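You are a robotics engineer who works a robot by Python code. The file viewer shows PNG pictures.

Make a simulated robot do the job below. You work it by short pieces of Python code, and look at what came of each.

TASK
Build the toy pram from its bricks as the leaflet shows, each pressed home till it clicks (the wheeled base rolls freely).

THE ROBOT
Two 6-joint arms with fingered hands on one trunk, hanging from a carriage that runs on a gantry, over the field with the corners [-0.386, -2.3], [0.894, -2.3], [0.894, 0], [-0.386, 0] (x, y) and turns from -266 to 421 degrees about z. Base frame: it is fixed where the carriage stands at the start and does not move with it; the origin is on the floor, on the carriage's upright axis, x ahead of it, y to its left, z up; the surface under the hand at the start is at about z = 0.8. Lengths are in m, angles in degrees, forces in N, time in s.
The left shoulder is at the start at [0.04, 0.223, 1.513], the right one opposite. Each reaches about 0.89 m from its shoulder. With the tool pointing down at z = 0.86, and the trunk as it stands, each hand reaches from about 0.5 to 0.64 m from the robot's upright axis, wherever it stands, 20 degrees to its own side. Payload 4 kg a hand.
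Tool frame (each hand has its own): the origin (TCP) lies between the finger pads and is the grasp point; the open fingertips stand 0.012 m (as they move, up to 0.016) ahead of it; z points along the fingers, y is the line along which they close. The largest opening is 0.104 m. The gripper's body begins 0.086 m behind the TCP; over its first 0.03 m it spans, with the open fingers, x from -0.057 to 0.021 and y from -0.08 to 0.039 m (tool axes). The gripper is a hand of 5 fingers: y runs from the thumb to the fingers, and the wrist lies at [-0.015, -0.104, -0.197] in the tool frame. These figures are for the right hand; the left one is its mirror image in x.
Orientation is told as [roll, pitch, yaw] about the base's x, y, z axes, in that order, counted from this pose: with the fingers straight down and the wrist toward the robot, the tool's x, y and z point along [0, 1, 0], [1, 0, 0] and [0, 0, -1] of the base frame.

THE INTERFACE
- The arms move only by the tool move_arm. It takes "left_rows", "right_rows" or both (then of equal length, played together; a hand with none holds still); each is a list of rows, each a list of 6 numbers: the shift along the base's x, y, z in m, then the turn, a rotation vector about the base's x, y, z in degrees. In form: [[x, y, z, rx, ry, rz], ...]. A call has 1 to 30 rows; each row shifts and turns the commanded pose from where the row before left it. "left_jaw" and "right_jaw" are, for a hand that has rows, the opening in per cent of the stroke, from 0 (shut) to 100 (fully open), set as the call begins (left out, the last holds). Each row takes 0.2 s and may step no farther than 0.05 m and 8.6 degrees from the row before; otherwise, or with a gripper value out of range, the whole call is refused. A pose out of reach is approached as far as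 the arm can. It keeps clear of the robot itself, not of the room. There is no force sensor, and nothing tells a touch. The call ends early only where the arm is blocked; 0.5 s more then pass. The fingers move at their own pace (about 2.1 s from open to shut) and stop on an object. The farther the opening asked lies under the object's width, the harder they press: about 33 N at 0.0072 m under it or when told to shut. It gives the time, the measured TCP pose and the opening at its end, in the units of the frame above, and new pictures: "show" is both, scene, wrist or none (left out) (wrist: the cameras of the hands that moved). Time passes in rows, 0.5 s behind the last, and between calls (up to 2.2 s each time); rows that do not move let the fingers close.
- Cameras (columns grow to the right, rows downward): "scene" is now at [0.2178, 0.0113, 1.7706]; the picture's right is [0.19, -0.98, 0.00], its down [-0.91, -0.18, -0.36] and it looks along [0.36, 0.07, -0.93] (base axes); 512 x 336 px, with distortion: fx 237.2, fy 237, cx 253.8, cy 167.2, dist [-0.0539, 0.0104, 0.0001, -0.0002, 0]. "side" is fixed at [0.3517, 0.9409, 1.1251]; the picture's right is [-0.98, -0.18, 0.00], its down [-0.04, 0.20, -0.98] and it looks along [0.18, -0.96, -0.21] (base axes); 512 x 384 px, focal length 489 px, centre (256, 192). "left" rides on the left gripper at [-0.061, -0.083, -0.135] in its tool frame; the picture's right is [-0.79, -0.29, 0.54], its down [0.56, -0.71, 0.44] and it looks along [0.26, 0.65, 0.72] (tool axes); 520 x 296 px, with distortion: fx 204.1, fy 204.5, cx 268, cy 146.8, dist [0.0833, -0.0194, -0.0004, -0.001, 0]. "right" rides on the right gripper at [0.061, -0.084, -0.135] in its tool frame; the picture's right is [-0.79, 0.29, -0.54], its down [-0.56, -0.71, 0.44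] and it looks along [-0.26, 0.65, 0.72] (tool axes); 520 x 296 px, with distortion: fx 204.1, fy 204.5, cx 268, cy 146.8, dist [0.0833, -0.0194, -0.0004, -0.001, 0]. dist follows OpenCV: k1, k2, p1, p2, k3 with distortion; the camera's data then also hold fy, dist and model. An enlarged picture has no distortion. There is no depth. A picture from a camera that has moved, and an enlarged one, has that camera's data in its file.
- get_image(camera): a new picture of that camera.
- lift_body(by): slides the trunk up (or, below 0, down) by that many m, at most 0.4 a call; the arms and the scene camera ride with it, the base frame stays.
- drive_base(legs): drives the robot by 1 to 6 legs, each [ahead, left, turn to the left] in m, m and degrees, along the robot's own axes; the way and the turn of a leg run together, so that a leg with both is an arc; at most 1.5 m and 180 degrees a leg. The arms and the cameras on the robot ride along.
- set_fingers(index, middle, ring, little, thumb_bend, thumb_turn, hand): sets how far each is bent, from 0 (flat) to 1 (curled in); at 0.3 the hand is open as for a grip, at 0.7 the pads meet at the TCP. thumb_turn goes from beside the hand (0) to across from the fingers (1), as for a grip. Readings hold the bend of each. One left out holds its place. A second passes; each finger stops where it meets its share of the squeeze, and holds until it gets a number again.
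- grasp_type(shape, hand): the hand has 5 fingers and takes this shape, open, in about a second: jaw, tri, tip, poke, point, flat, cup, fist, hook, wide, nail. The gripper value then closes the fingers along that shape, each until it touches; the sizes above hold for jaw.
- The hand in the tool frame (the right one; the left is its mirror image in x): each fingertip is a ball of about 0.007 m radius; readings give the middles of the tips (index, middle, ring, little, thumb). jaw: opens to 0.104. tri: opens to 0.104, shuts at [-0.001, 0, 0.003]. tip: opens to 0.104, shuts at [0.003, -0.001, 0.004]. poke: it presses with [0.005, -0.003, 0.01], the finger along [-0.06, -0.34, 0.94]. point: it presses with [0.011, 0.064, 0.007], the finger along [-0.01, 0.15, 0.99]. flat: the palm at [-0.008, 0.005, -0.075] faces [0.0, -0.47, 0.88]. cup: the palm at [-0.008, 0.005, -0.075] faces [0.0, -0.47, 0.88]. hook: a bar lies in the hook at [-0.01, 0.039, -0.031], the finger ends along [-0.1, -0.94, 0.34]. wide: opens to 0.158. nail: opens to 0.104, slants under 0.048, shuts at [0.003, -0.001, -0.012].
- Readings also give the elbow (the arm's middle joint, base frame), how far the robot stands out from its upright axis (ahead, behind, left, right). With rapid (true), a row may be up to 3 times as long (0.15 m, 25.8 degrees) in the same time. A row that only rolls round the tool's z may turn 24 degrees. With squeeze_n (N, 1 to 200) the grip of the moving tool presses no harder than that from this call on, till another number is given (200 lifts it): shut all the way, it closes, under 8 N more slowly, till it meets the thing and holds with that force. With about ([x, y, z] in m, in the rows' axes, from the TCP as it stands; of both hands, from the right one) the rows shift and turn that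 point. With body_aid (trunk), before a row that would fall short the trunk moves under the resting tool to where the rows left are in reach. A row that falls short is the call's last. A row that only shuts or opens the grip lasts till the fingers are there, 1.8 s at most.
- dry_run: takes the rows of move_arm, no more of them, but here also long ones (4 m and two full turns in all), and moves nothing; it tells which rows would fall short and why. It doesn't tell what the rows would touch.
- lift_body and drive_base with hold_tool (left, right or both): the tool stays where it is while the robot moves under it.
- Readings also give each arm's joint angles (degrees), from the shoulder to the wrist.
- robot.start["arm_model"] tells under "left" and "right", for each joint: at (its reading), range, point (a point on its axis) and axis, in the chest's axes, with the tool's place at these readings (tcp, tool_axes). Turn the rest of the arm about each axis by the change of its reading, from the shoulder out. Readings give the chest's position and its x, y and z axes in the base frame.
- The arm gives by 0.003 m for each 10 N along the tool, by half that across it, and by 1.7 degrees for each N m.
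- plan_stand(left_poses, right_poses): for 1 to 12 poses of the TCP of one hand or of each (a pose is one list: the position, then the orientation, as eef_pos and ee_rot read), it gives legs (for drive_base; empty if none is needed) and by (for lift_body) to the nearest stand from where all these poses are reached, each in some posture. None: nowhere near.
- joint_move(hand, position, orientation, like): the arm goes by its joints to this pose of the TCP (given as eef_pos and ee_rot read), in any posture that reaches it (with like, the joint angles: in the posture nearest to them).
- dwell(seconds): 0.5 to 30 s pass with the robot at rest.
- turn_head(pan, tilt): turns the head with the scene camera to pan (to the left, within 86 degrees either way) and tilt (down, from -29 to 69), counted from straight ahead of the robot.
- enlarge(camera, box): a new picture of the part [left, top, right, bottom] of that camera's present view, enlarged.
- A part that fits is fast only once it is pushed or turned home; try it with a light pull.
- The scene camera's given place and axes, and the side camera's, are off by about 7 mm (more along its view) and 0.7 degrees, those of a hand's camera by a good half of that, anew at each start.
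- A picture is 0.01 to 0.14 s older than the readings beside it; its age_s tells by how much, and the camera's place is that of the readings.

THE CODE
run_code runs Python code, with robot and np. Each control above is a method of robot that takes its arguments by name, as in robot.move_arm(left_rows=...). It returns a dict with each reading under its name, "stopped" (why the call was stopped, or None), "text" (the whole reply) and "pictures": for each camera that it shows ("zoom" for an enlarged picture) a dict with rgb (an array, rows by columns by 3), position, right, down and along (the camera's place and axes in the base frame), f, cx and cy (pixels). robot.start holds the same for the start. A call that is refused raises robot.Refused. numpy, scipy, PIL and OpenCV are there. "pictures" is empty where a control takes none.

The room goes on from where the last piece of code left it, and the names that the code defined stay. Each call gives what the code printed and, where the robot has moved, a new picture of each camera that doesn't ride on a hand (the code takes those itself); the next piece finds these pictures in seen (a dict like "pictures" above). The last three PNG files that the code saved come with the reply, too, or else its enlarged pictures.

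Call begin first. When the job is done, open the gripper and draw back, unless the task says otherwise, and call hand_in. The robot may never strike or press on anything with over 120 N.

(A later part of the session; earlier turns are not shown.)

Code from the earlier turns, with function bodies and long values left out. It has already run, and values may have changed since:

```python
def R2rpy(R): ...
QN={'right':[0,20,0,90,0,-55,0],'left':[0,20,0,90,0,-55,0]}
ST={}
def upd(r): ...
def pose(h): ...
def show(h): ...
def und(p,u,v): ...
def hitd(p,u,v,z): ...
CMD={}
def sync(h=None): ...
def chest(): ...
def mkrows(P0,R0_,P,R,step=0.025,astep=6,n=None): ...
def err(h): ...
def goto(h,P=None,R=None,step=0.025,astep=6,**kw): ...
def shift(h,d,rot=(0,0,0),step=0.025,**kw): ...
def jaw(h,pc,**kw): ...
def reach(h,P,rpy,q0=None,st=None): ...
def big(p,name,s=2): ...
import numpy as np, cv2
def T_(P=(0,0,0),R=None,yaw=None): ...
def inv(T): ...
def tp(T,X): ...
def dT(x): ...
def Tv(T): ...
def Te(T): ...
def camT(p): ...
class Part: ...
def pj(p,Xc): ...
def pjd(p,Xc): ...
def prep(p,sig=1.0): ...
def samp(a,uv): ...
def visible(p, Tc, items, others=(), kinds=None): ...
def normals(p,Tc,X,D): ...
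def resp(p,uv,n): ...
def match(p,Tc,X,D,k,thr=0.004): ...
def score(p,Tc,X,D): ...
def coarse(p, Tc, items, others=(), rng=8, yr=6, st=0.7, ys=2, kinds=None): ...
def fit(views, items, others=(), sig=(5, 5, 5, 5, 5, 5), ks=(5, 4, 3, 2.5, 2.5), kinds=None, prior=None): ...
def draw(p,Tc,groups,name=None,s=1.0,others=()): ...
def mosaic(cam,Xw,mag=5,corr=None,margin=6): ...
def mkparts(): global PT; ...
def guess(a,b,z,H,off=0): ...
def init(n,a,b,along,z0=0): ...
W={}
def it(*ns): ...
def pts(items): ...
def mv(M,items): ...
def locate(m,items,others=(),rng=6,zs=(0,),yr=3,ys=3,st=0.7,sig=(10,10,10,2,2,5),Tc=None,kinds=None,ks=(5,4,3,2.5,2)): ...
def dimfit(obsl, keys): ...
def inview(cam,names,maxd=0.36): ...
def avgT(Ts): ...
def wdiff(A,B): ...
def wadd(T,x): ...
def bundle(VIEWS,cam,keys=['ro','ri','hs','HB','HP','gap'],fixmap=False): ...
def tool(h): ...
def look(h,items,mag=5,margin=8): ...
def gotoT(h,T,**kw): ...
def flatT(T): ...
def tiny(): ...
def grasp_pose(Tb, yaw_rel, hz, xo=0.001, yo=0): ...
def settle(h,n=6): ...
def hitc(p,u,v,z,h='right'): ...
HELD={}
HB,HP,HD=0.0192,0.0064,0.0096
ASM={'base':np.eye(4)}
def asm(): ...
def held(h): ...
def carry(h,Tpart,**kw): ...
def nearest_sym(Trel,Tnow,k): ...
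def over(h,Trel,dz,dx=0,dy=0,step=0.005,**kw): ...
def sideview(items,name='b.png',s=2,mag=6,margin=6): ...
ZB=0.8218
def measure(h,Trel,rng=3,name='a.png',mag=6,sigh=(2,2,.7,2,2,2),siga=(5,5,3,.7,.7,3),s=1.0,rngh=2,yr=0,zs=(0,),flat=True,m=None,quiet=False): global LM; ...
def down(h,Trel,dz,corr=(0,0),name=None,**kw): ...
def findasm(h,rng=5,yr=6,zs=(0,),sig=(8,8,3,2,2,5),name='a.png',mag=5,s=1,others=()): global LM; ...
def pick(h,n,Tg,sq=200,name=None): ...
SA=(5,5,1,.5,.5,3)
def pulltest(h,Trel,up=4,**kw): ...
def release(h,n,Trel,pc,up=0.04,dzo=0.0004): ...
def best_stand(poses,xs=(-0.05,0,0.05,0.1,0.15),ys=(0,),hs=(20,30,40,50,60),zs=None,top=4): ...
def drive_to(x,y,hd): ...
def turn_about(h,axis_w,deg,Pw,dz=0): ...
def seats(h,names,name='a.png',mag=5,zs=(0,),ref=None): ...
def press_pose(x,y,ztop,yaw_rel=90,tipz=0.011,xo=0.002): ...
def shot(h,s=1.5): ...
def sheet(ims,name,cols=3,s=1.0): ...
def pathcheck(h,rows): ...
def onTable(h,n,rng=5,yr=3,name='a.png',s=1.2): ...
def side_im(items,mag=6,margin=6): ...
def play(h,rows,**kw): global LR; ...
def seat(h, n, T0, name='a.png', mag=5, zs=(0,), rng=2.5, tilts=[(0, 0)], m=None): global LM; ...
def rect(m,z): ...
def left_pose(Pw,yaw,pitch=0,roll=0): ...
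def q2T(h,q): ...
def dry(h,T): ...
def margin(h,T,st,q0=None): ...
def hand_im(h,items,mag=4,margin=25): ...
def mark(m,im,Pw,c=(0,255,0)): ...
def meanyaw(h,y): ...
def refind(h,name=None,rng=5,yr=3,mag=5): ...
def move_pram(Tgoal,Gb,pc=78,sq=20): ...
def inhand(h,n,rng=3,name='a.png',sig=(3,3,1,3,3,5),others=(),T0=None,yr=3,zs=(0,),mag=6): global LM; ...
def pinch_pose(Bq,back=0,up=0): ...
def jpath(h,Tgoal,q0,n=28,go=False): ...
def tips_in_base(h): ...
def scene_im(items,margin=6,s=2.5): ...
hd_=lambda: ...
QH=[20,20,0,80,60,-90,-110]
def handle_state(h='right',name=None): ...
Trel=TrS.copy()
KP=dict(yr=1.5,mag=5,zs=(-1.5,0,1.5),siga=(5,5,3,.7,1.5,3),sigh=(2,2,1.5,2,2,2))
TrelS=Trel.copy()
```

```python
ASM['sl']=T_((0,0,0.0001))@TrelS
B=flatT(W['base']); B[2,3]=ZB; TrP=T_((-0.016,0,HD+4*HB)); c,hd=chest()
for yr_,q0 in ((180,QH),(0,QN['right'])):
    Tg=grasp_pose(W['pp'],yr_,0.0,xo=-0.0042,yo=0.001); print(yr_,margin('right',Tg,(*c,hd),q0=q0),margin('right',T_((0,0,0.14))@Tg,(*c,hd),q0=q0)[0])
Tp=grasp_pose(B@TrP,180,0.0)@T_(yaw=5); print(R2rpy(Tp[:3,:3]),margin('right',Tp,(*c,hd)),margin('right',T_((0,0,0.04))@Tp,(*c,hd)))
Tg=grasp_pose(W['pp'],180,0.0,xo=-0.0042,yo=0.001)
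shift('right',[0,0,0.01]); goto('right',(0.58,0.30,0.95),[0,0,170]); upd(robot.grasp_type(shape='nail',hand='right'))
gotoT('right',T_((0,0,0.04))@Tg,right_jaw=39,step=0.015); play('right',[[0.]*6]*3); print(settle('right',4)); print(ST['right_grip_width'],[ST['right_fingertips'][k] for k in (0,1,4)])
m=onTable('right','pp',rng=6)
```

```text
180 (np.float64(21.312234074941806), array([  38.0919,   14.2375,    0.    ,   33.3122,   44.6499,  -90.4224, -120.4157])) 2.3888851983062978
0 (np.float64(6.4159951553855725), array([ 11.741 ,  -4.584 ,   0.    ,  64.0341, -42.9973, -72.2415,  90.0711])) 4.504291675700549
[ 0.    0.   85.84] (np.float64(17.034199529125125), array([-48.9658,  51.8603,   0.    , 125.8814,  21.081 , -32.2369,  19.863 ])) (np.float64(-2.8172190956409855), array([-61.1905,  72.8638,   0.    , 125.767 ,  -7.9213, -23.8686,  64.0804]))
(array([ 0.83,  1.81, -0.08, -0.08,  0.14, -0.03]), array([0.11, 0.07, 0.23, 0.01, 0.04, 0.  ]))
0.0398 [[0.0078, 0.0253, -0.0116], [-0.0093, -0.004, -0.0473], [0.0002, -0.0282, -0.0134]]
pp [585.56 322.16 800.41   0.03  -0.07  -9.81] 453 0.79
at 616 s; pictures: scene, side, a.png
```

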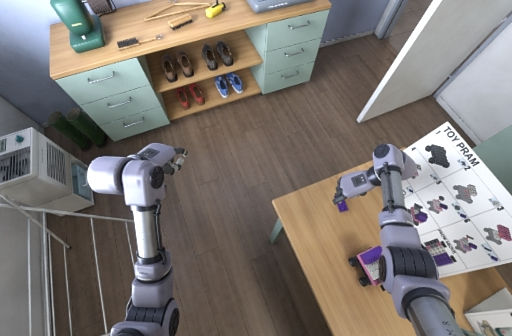

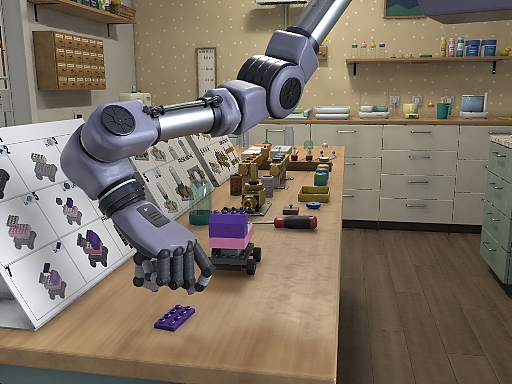

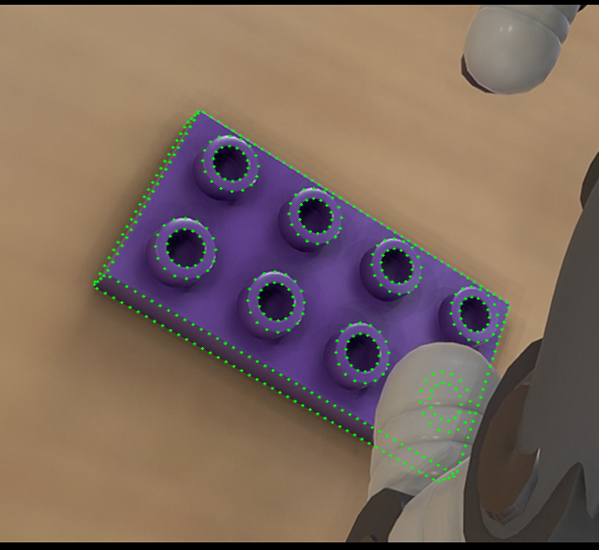

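```python
Tg=grasp_pose(W['pp'],180,0.0,xo=-0.0042,yo=0.0012); Tw=W['pp'].copy()
gotoT('right',T_((0,0,0.008))@Tg,step=0.008); gotoT('right',T_((0,0,-0.001))@Tg,step=0.003); print(err('right'))
gotoT('right',T_((0,0,-0.0048))@Tg,step=0.002); print(err('right'))
jaw('right',0,squeeze_n=6); play('right',[[0.]*6]*2); print(err('right'),ST['right_grip_width'],[ST['right_fingertips'][k] for k in (0,4)])
shift('right',[0,0,0.018],step=0.004); print(ST['right_grip_width'],[ST['right_fingertips'][k] for k in (0,4)])
m=inhand('right','pp',T0=T_((0,0,0.0155))@Tw,sig=(3,3,1.5,3,3,5),yr=10.5,zs=(-1,1))
```

```text
(array([-0.7, -1. , -0.5]), array([-0.06,  0.21,  0.01]))
(array([ 0.3, -0.8,  0.3]), array([-0.06,  0.21,  0.01]))
(array([-0.2, -0.5,  0.1]), array([-0.08,  0.12,  0.01])) 0.0273 [[0.0081, 0.0188, -0.0118], [0.0001, -0.0224, -0.0125]]
0.024 [[0.0066, 0.0177, -0.0113], [0.0001, -0.0224, -0.0125]]
pp [587.08 323.23 814.33   4.29  -1.35  -2.6 ] in tool [  -2.52    2.88    0.72    4.29   -1.35 -172.79] {'n': 453, 'inl': 0.63, 'med': 0.21, 'sd': array([0.12, 0.08, 0.17, 0.23, 0.22, 0.12])}
at 622 s; pictures: scene, side, a.png
```

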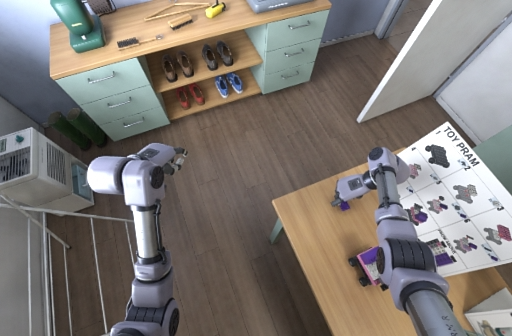

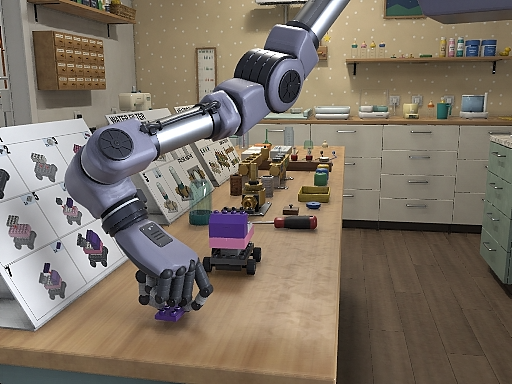

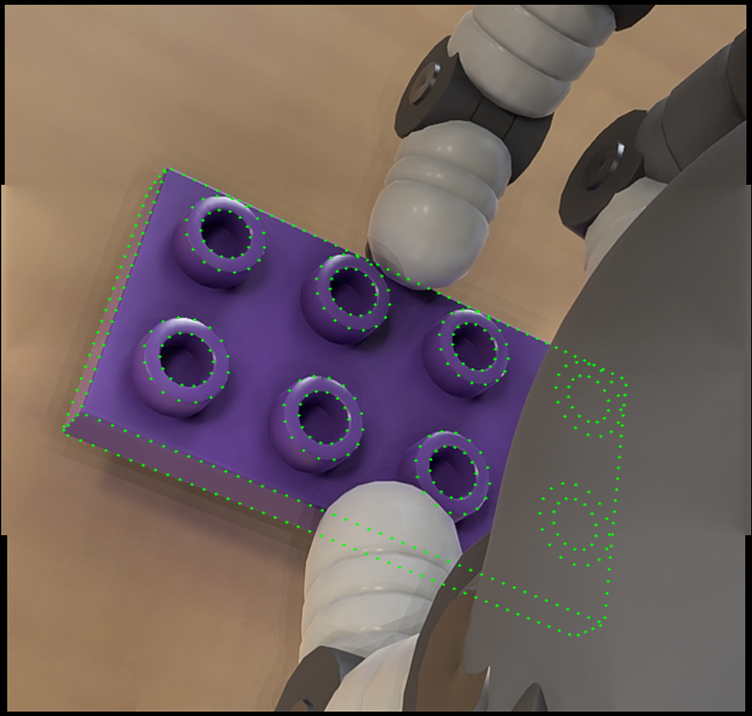

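```python
goto('right',(0.57,0.29,0.835),[0,0,110],step=0.008,astep=4)
m=inhand('right','pp',T0=held('right')[0][1],sig=(3,3,1.5,4,4,5),yr=3,zs=(-1,1),name=None); print(ST['right_grip_width'])
r=upd(robot.drive_base(legs=[[0,0,-17]],hold_tool='right')); sync(); print(chest()); show('right')
m=inhand('right','pp',T0=held('right')[0][1],sig=(3,3,1.5,4,4,5),yr=3,zs=(-1,1)); print(ST['right_grip_width'])
Trel=nearest_sym(TrP,T_(yaw=-25)@held('right')[0][1],2); c,hd=chest()
for dz in (0,0.035): T=B@T_((0,0,dz))@Trel@inv(HELD['right'][1]); print(R2rpy(T[:3,:3]),margin('right',T,(*c,hd)))
```

```text
pp [568.4  286.69 835.65   6.37   1.88 -62.4 ] in tool [  -2.56    2.64    0.65    6.37    1.88 -172.4 ] {'n': 453, 'inl': 0.64, 'med': 0.22, 'sd': array([0.12, 0.07, 0.17, 0.24, 0.23, 0.13])}
0.0249
(array([0.0973, 0.0003, 1.3937]), np.float64(50.319142639114474))
right [0.5717 0.2878 0.8318] [-0.2, 0.2, 110.2] w 0.0254 q [17.6, 0.1, 0.0, 75.8, 32.5, -75.2, -63.3]
pp [569.59 285.03 832.52   7.18  -0.65 -62.95] in tool [  -1.88    2.94    0.72    7.01   -0.43 -173.15] {'n': 453, 'inl': 0.64, 'med': 0.24, 'sd': array([0.11, 0.06, 0.19, 0.23, 0.23, 0.12])}
0.0254
[ 7.0102  0.411  83.9888] (np.float64(24.980448174239882), array([-13.7667,  23.5488,   0.    , 119.0196,  42.9347, -71.1111, -20.8969]))
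[ 7.0102  0.411  83.9888] (np.float64(19.61025042861195), array([-13.6397,  27.1478,   0.    , 124.3897,  44.4088, -73.8041, -15.5265]))
at 628 s; pictures: scene, side, a.png
```

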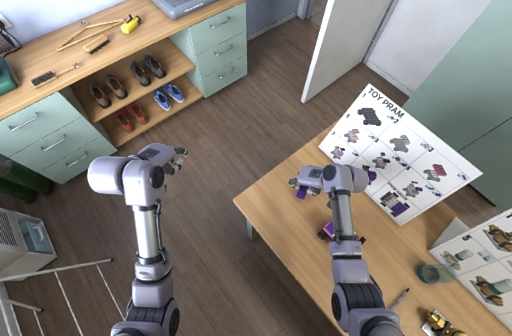

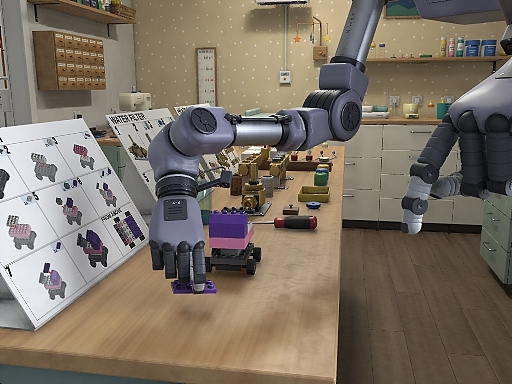

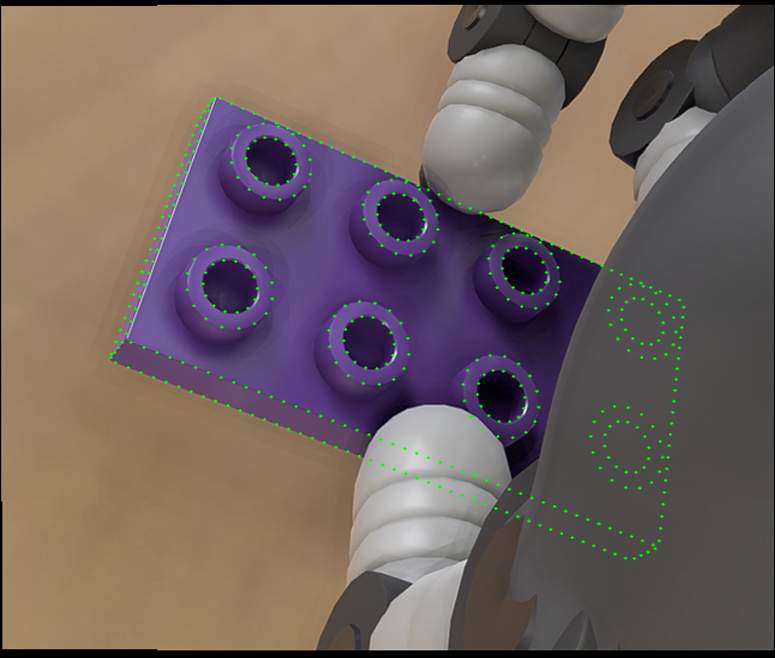

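```python
shift('right',[0,0,0.11],step=0.01)
over('right',Trel,32,step=0.012,astep=3); over('right',Trel,18,step=0.005)
d=measure('right',Trel,yr=3,rng=5,siga=SA,mag=5,sigh=(3,3,1,4,4,3),rngh=2,zs=(-1.5,1.5)); print(ST['right_grip_width'])
```

```text
held [  -2.36    2.77    0.45    7.96    0.97 -172.56] 0.61  base [551.72  93.55 821.17  -0.62  -0.42 -89.02] 0.74
OFFSET [-0.94 -1.7  19.36  1.19  2.06  0.29]  arm err [-1.   1.7  0.8] [ 0.16 -0.13  0.11]
0.0244
at 635 s; pictures: scene, side, a.png
```

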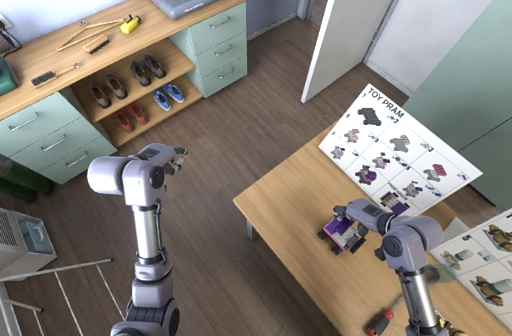

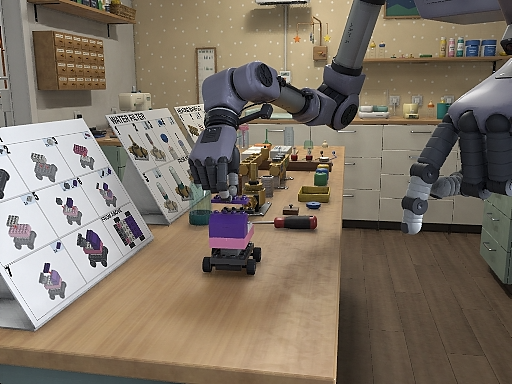

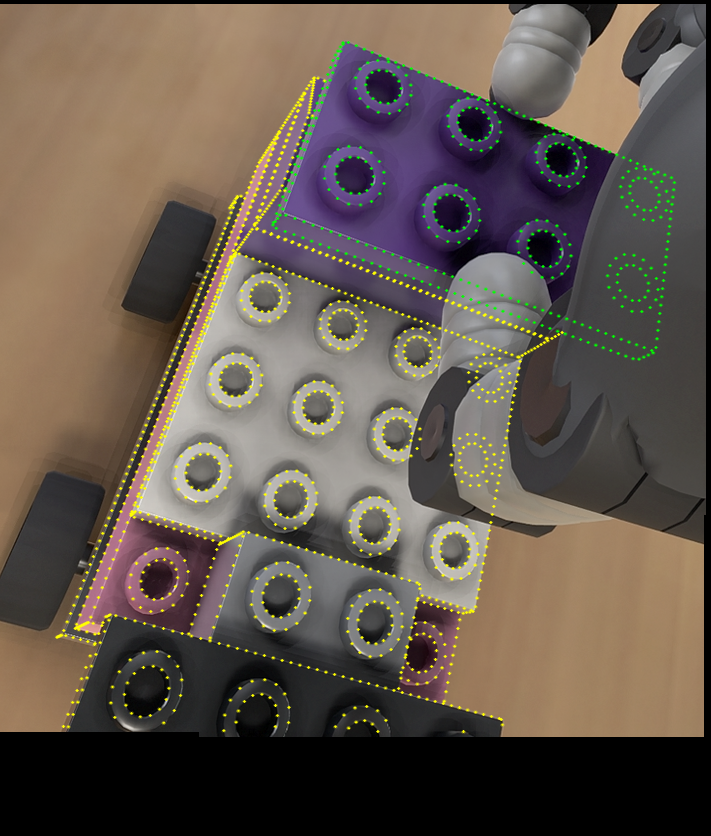

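```python
KW=dict(yr=1.5,siga=SA,mag=5,sigh=(3,3,1,4,4,3),zs=(-1,1))
over('right',Trel,7.5); d=measure('right',Trel,name=None,**KW)
over('right',Trel,5.5); d=measure('right',Trel,name=None,**KW)
KW2=dict(yr=1.5,siga=(5,5,2,.7,1.5,3),mag=5,sigh=(3,3,1,4,4,3),zs=(-1,1))
d=down('right',Trel,max(0.3,d[2]-4.3),(-d[0]*.8,-d[1]*.8),**KW2)
tp_=lambda:[(PT['sl'],W['base']@ASM['sl'])]+held('right')
ms=sideview(tp_(),s=2.5,margin=8)
```

```text
held [  -2.29    2.71    0.41    8.08    1.12 -172.53] 0.63  base [552.75  94.09 821.3   -0.51  -0.21 -88.83] 0.67
OFFSET [ 0.11 -0.75  7.25  0.01 -0.06 -0.18]  arm err [-1.6  2.1  1.3] [-0.02  0.07 -0.06]
  held [  -2.37    2.77    0.45    7.93    0.92 -172.49] 0.61  base [552.59  94.16 821.59  -0.47  -0.03 -88.64] 0.68
OFFSET [-0.15  0.21  5.21 -0.18 -0.37 -0.13]  arm err [ 0.4  2.1 -0.2] [-0.08  0.06 -0.24]
  held [  -2.33    2.72    0.42    7.98    1.   -172.49] 0.61  base [552.72  94.14 821.82  -0.47  -0.05 -88.74] 0.68
OFFSET [-0.05 -0.05  4.04 -0.13 -0.28 -0.04]  arm err [-0.1  1.7  0.7] [-0.08  0.06 -0.24]
at 637 s; pictures: scene, side, b.png
```

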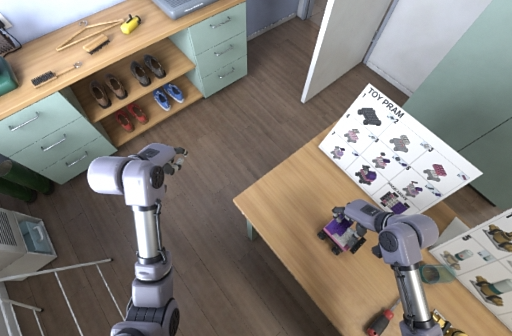

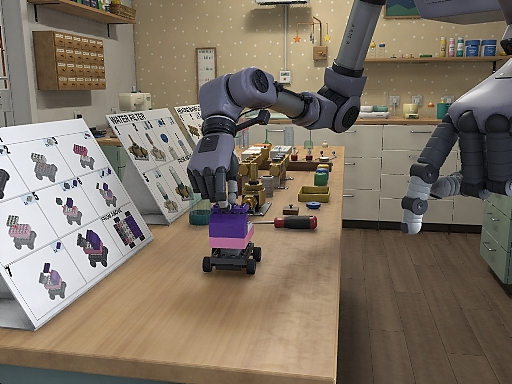

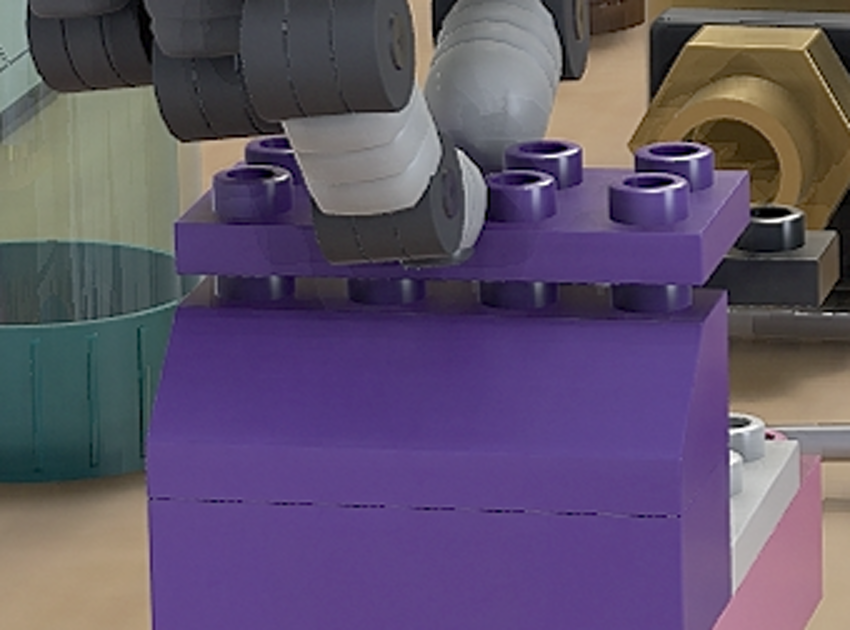

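```python
for dz in (1.2,1.5,1.5,1.5):
    d=down('right',Trel,dz,**KW2); print('   w',ST['right_grip_width'])
    if abs(d[3:5]).max()>2.5: break
ms=sideview(tp_(),s=2.5,margin=8)
```

```text
held [  -2.41    2.67    0.49    8.34    1.48 -172.37] 0.62  base [552.79  94.09 821.34  -0.47  -0.07 -88.66] 0.67
OFFSET [ 0.02 -0.03  3.39  0.22  0.24 -0.07]  arm err [-0.   1.3  1. ] [-0.08  0.06 -0.24]
   w 0.0245
  held [  -2.52    2.67    0.58    8.34    1.98 -172.32] 0.6  base [552.75  93.94 820.12  -0.48  -0.1  -88.67] 0.67
OFFSET [ 0.02 -0.02  3.2   0.23  0.77 -0.08]  arm err [-0.   1.6  2.2] [ 0.03  0.15 -0.25]
   w 0.0247
  held [  -2.76    2.93    1.15    8.41    4.7  -171.9 ] 0.6  base [552.51  93.59 819.97  -0.51  -0.16 -88.69] 0.67
OFFSET [-0.04 -0.01  2.49  0.3   3.58 -0.03]  arm err [1.  1.7 2.9] [ 0.02  0.05 -0.24]
   w 0.0254
at 639 s; pictures: scene, side, b.png
```

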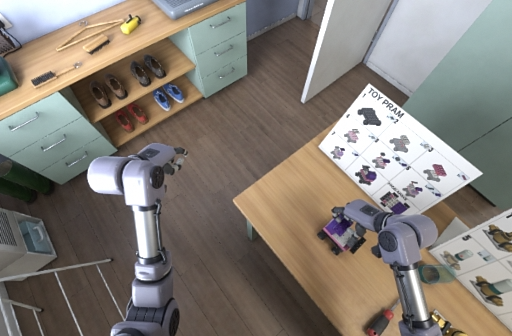

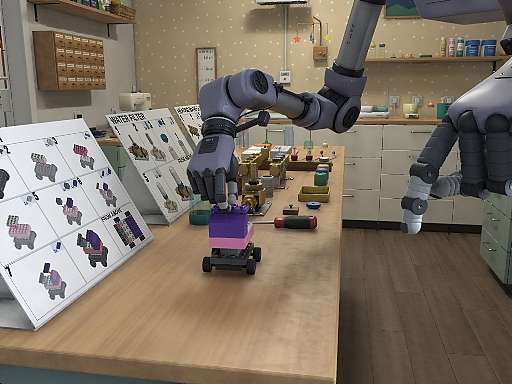

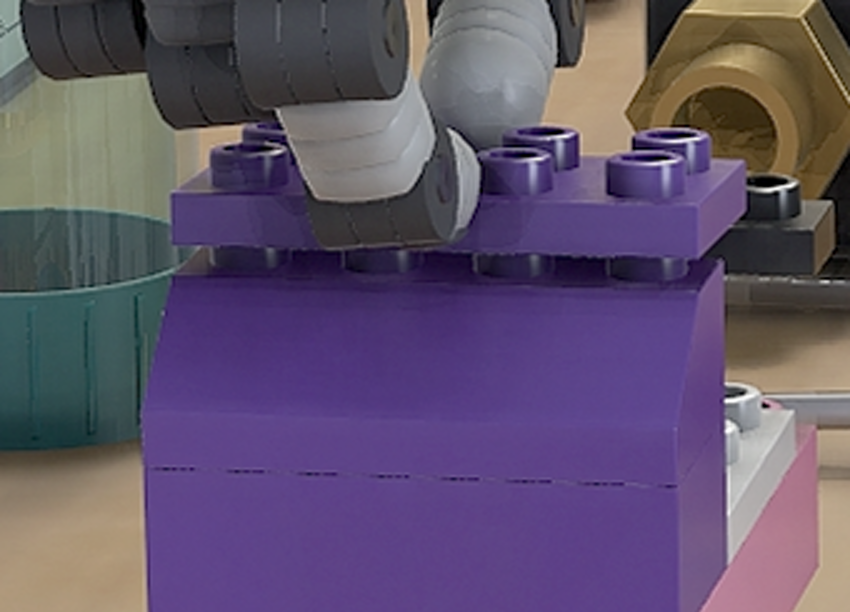

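```python
print(ST['right_fingertips'], ST.get('right_jaw'), pose('right'), CMD['right'])
turn_about('right',W['base'][:3,1],-2.5,tp(held('right')[0][1],np.array([[-0.008,0,0.]]))[0])
d=measure('right',Trel,name='a.png',**KW2)
m=sideview(held('right')+[(PT['sl'],W['base']@ASM['sl'])],'b.png',s=3)
```

```text
[[0.0082, 0.017, -0.0133], [-0.0102, -0.0024, -0.0598], [-0.027, -0.0041, -0.0649], [-0.0434, -0.0067, -0.0711], [-0.0005, -0.0226, -0.0113]] None (array([0.5569, 0.114 , 0.91  ]), array([[-0.9826,  0.1096, -0.1497],
       [ 0.1146,  0.9931, -0.0251],
       [ 0.146 , -0.0419, -0.9884]])) (array([0.5559, 0.1123, 0.9071]), array([[-0.9832,  0.1055, -0.1488],
       [ 0.1105,  0.9935, -0.0262],
       [ 0.145 , -0.0422, -0.9885]]))
  held [  -2.02    3.01    1.41    8.45    2.7  -172.08] 0.6  base [552.64  94.05 820.01  -0.47  -0.4  -88.56] 0.66
OFFSET [ 0.04 -0.    3.07  0.32 -0.68 -0.06]  arm err [0.9 1.9 2.9] [ 0.29 -0.06 -0.34]
at 640 s; pictures: scene, side, a.png, b.png
```

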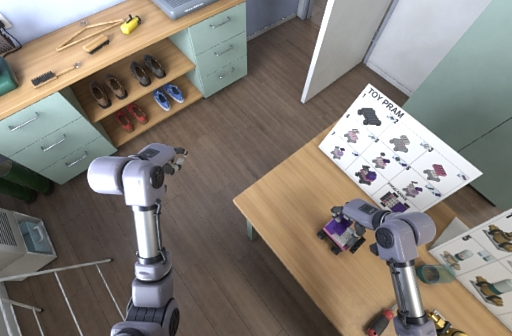

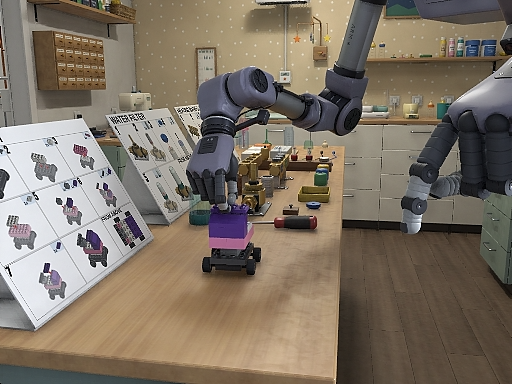

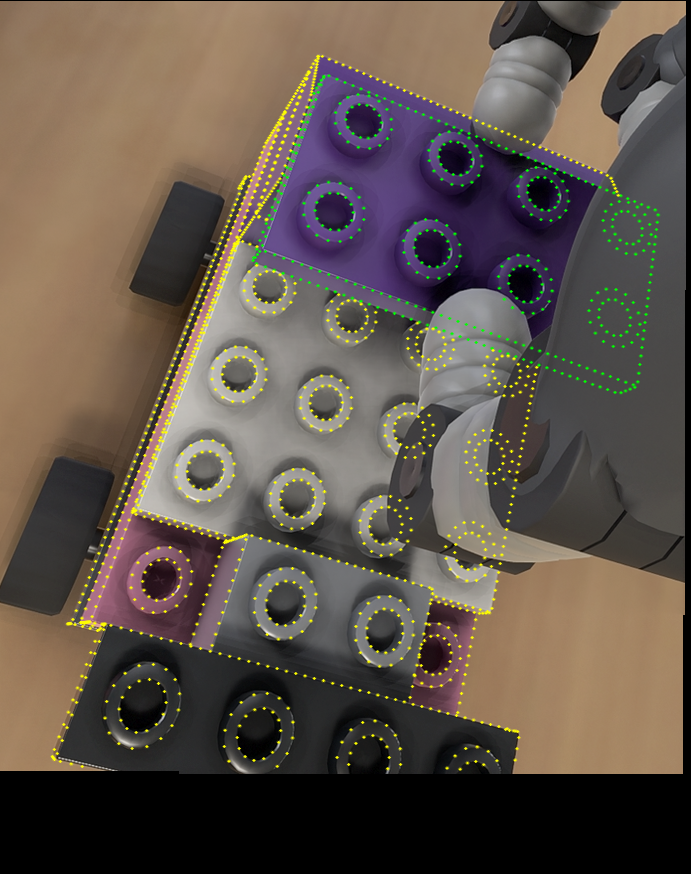

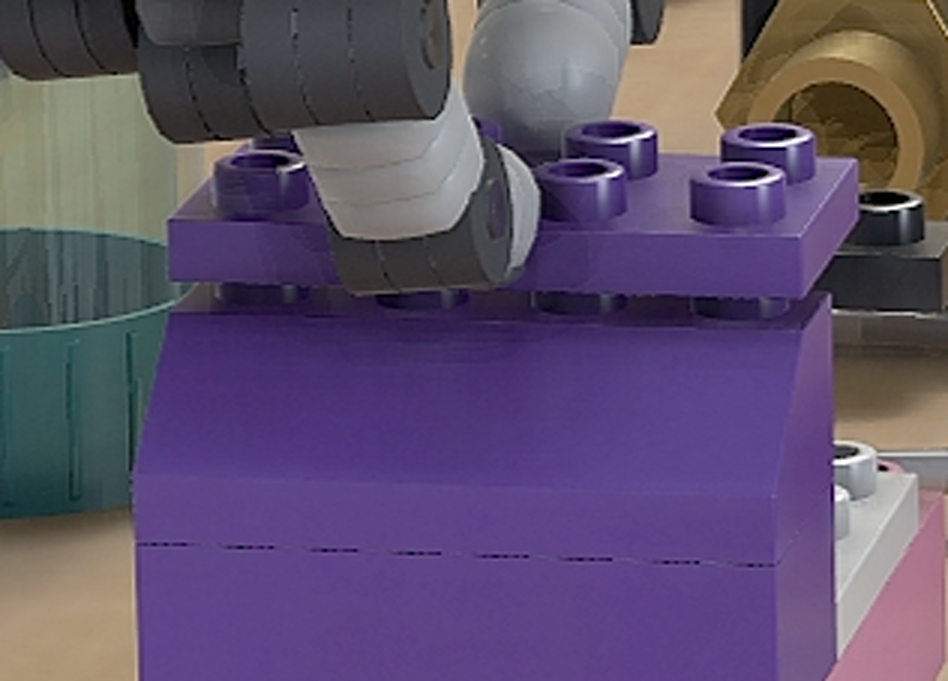

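```python
turn_about('right',W['base'][:3,1],-0.7,tp(held('right')[0][1],np.array([[-0.008,0,0.]]))[0],dz=1.2)
d=measure('right',Trel,name='a.png',**KW2)
m=sideview(held('right')+[(PT['sl'],W['base']@ASM['sl'])],'b.png',s=3)
print(ST['right_fingertips'])
```

```text
held [  -1.98    3.14    1.6     8.24    3.23 -172.39] 0.59  base [552.25  93.74 819.18  -0.59  -0.65 -88.98] 0.67
OFFSET [ 0.05 -0.01  3.08  0.26 -0.65 -0.  ]  arm err [1.  2.2 3.5] [ 0.57 -0.19  0.17]
[[0.0079, 0.0185, -0.0114], [-0.0102, -0.0024, -0.0598], [-0.027, -0.0041, -0.0649], [-0.0434, -0.0067, -0.0711], [0.002, -0.0215, -0.0126]]
at 640 s; pictures: scene, side, a.png, b.png
```

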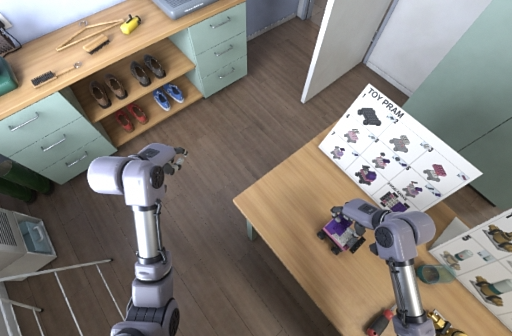

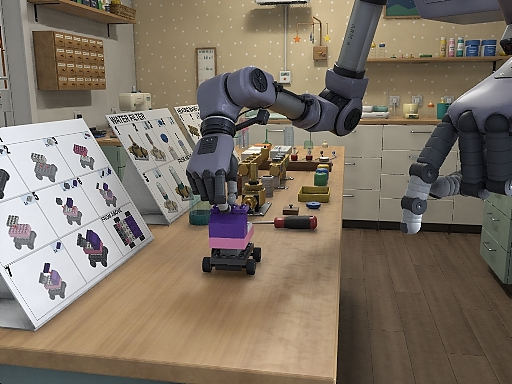

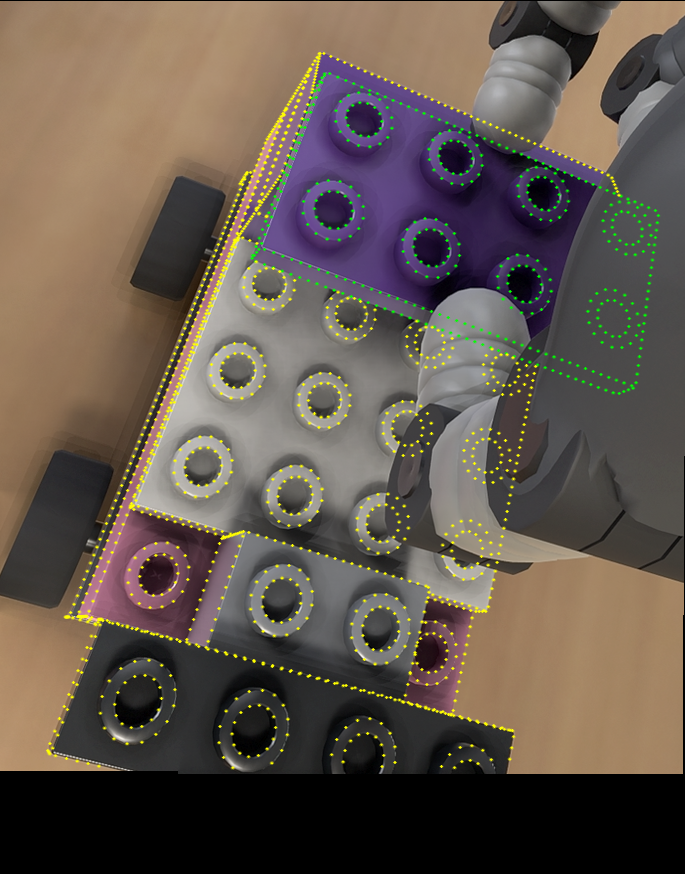

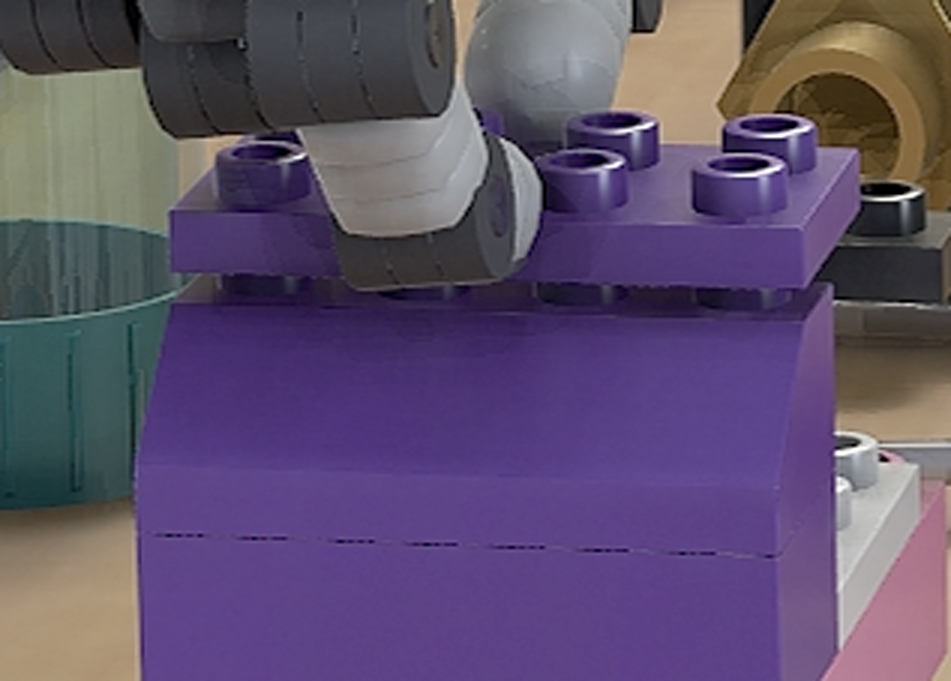

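```python
jaw('right',0,squeeze_n=9)
d=measure('right',Trel,name=None,**KW2)
turn_about('right',W['base'][:3,1],0,tp(held('right')[0][1],np.array([[-0.008,0,0.]]))[0],dz=1.2)
d=measure('right',Trel,name='a.png',**KW2)
m=sideview(held('right')+[(PT['sl'],W['base']@ASM['sl'])],'b.png',s=3)
print(ST['right_fingertips'])
```

```text
held [  -1.93    3.12    1.71    8.2     3.69 -172.33] 0.59  base [552.24  93.83 819.33  -0.61  -0.63 -89.01] 0.66
OFFSET [ 0.05 -0.    3.02  0.24 -0.21  0.01]  arm err [1.  2.  3.5] [ 0.57 -0.19  0.17]
  held [  -2.      3.02    1.88    8.19    4.03 -172.1 ] 0.58  base [552.37  93.77 818.34  -0.63  -0.63 -88.91] 0.66
OFFSET [ 0.07 -0.01  2.97  0.23  0.16  0.1 ]  arm err [0.9 2.1 4.6] [ 0.57 -0.19  0.17]
[[0.0079, 0.0185, -0.0114], [-0.0102, -0.0024, -0.0598], [-0.027, -0.0041, -0.0649], [-0.0434, -0.0067, -0.0711], [0.0002, -0.0217, -0.0128]]
at 641 s; pictures: scene, side, a.png, b.png
```

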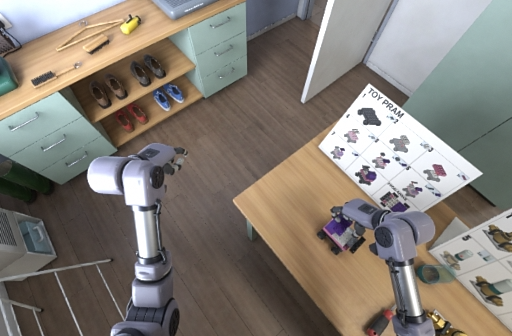

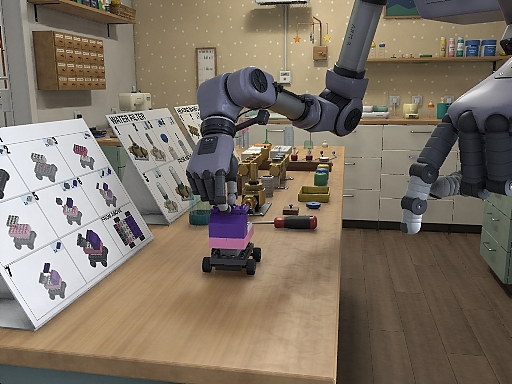

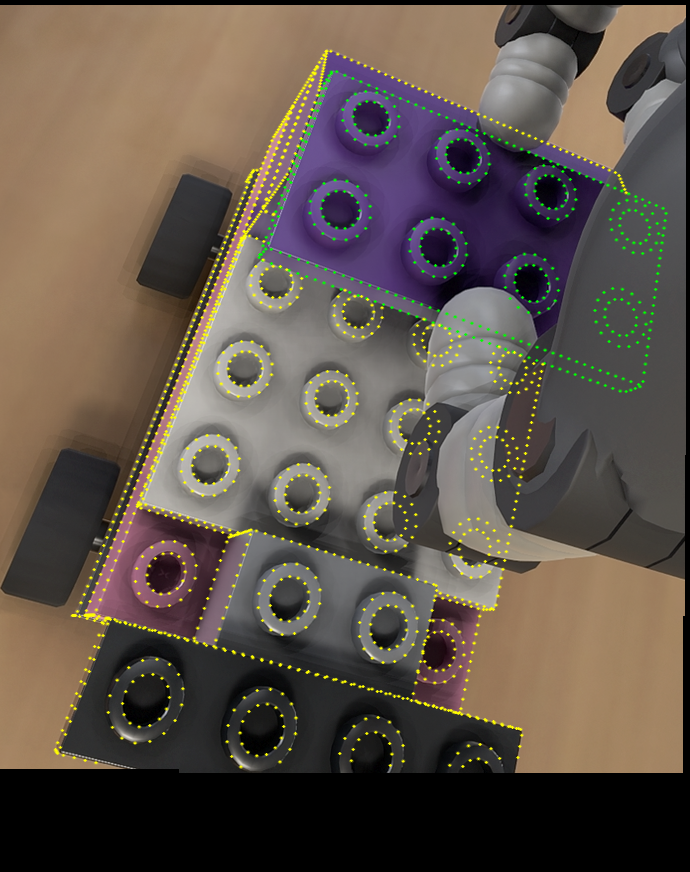

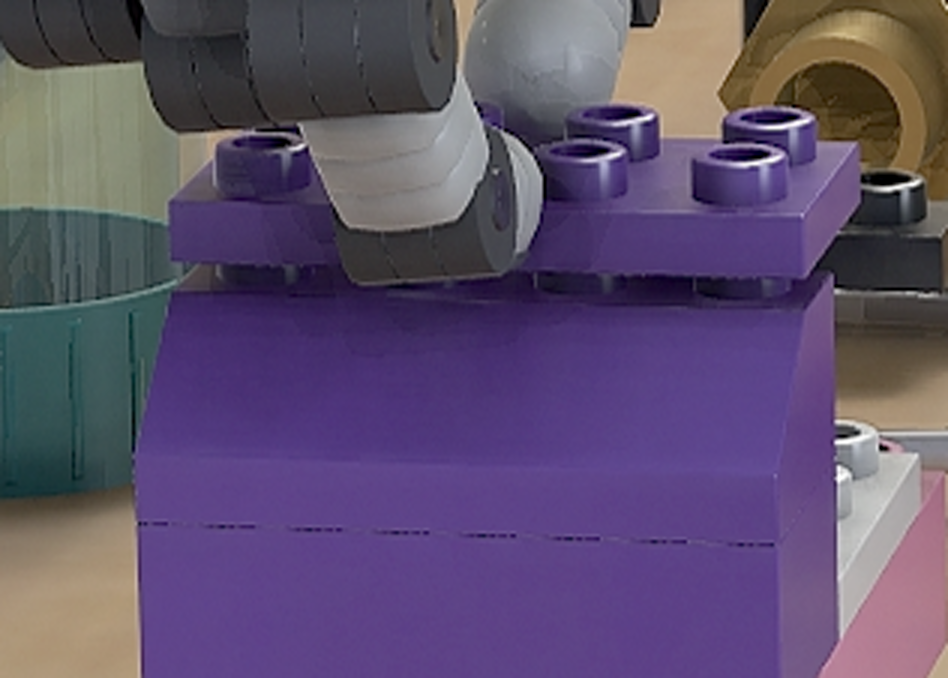

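```python
turn_about('right',W['base'][:3,1],-0.6,tp(held('right')[0][1],np.array([[-0.008,0,0.]]))[0],dz=1.2)
d=measure('right',Trel,name='a.png',**KW2)
m=sideview(held('right')+[(PT['sl'],W['base']@ASM['sl'])],'b.png',s=3)
print(ST['right_fingertips'])
```

```text
held [  -1.68    2.8     3.28    8.69    8.85 -171.25] 0.59  base [553.18  94.49 819.51  -0.41  -0.38 -88.83] 0.67
OFFSET [-0.03  0.01  1.93  0.41  4.2   0.16]  arm err [-0.   1.6  2.7] [0.29 0.01 0.06]
[[0.0079, 0.0185, -0.0114], [-0.0102, -0.0024, -0.0598], [-0.027, -0.0041, -0.0649], [-0.0434, -0.0067, -0.0711], [0.0002, -0.0217, -0.0128]]
at 642 s; pictures: scene, side, a.png, b.png
```

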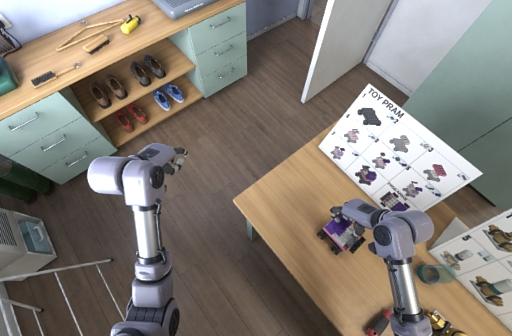

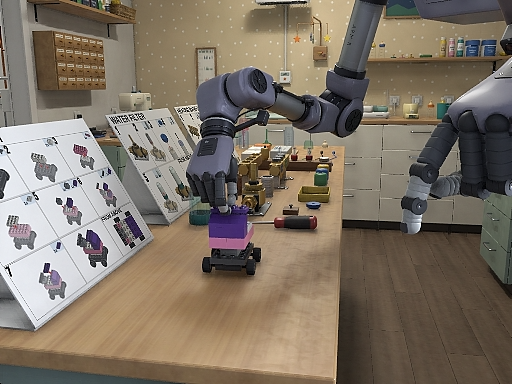

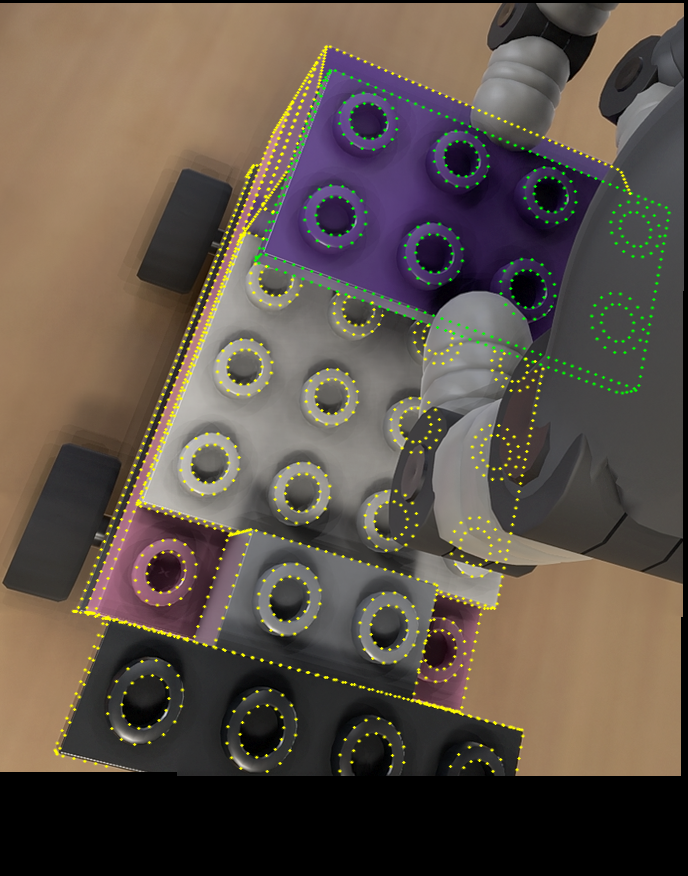

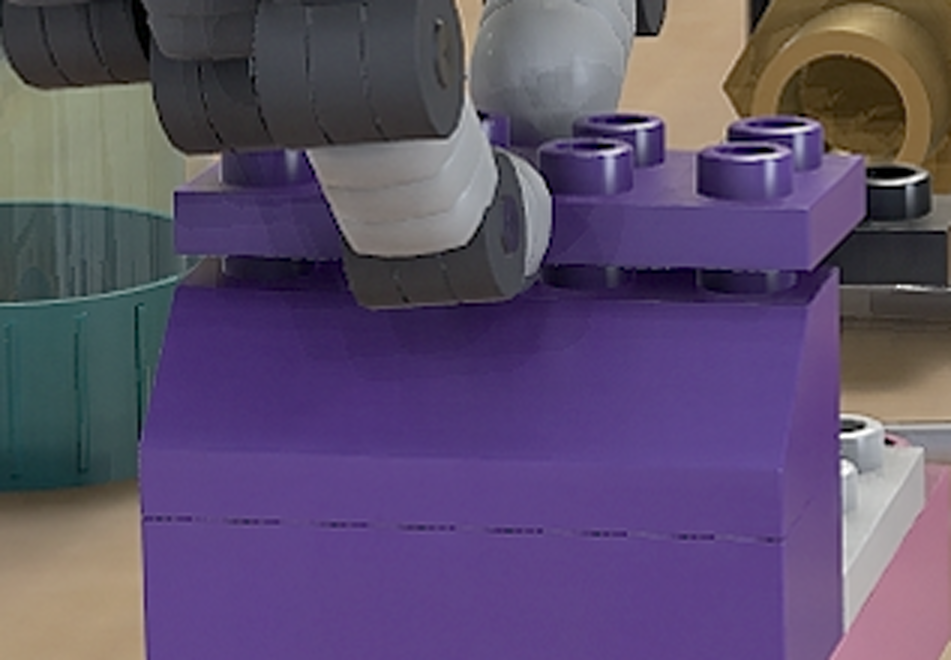

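```python
turn_about('right',W['base'][:3,1],-2.0,tp(held('right')[0][1],np.array([[-0.008,0,0.]]))[0],dz=-0.8)
d=measure('right',Trel,name=None,**KW2)
shift('right',[0,0,0.0012],step=0.002)
d=measure('right',Trel,name='a.png',**KW2)
m=sideview(held('right')+[(PT['sl'],W['base']@ASM['sl'])],'b.png',s=3)
print(ST['right_fingertips'])
```

```text
held [  -1.79    2.68    3.46    8.64    9.31 -170.65] 0.61  base [553.41  94.53 820.36  -0.46  -0.32 -88.25] 0.67
OFFSET [ 0.03 -0.01  2.31  0.34  2.69  0.1 ]  arm err [-1.2  2.3  1.8] [ 0.37 -0.04 -0.42]
  held [  -1.76    2.6     3.33    8.74    8.93 -170.56] 0.61  base [553.53  94.7  821.31  -0.45  -0.22 -88.07] 0.67
OFFSET [ 0.04 -0.01  2.39  0.41  2.23  0.07]  arm err [-1.2  2.7  0.8] [ 0.27 -0.03 -0.42]
[[0.0079, 0.0185, -0.0114], [-0.0102, -0.0024, -0.0598], [-0.027, -0.0041, -0.0649], [-0.0434, -0.0067, -0.0711], [0.0002, -0.0217, -0.0128]]
at 644 s; pictures: scene, side, a.png, b.png
```

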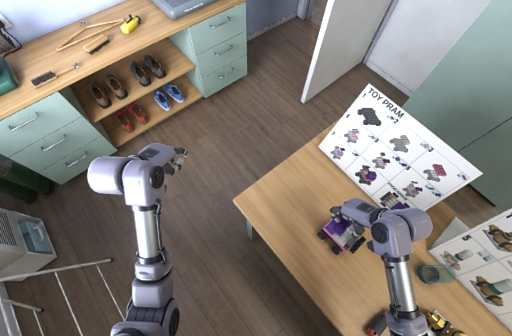

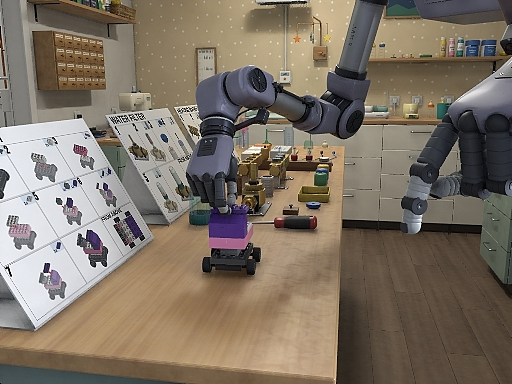

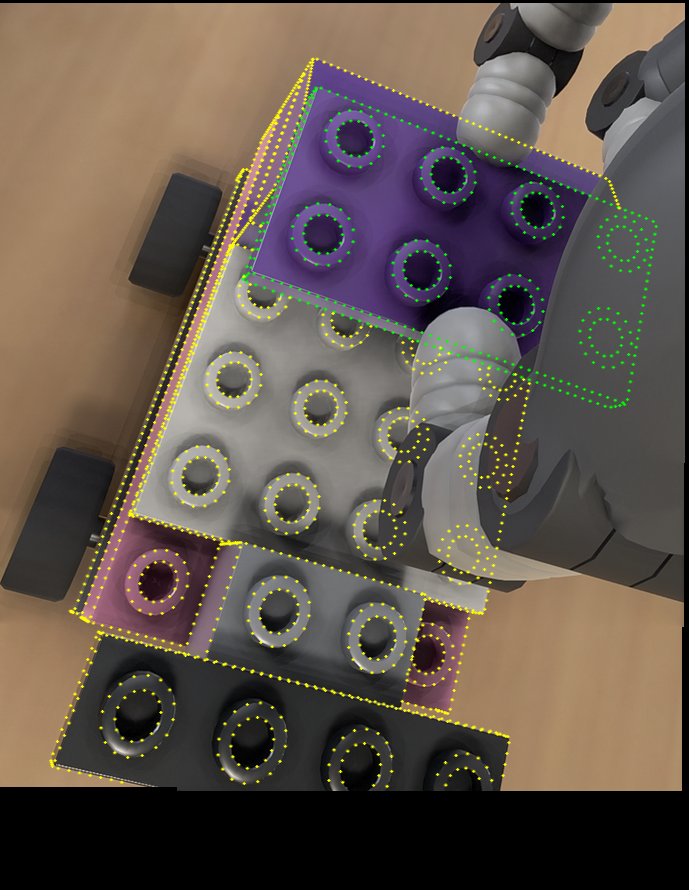

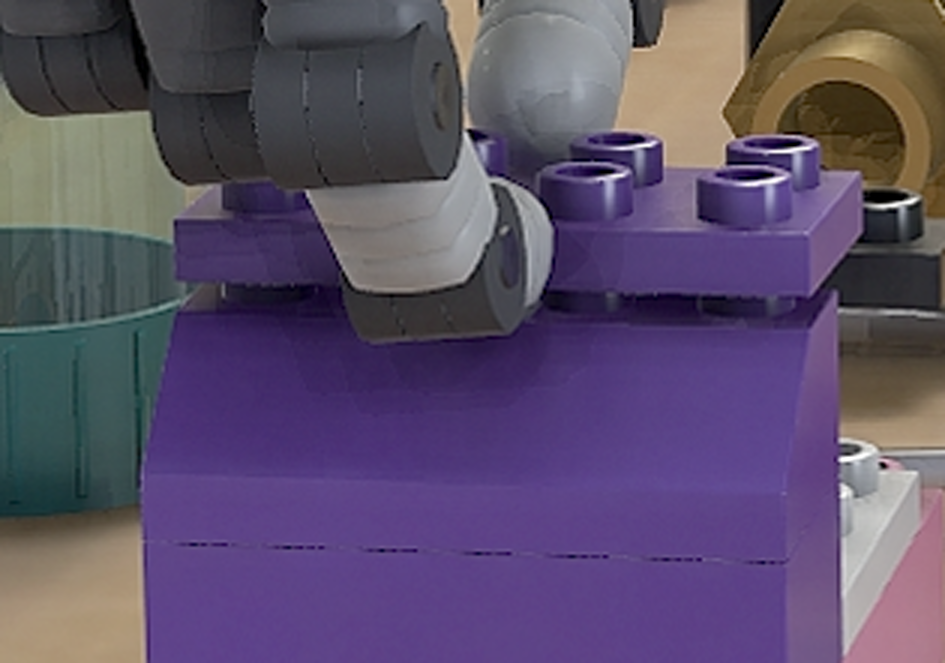

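```python
Tpp=inv(W['base'])@W['pp']
jaw('right',42); play('right',[[0.]*6])
print(ST['right_fingertips'], err('right'))
m=sideview([(PT['pp'],W['base']@Tpp)]+[(PT['sl'],W['base']@ASM['sl'])],'b.png',s=3)
m=look('right',[(PT['pp'],W['base']@Tpp)]+asm(),mag=4,margin=10)
draw(m,m['T'],[[(PT['pp'],W['base']@Tpp)],asm()],'a.png',1)
```

```text
[[0.0077, 0.0276, -0.0117], [-0.01, -0.0037, -0.0465], [-0.0262, -0.0074, -0.0543], [-0.0418, -0.0097, -0.0616], [-0.0004, -0.0299, -0.0136]] (array([-1.2,  2.6,  0.7]), array([ 0.15, -0.22, -0.19]))
at 646 s; pictures: scene, side, b.png, a.png
```

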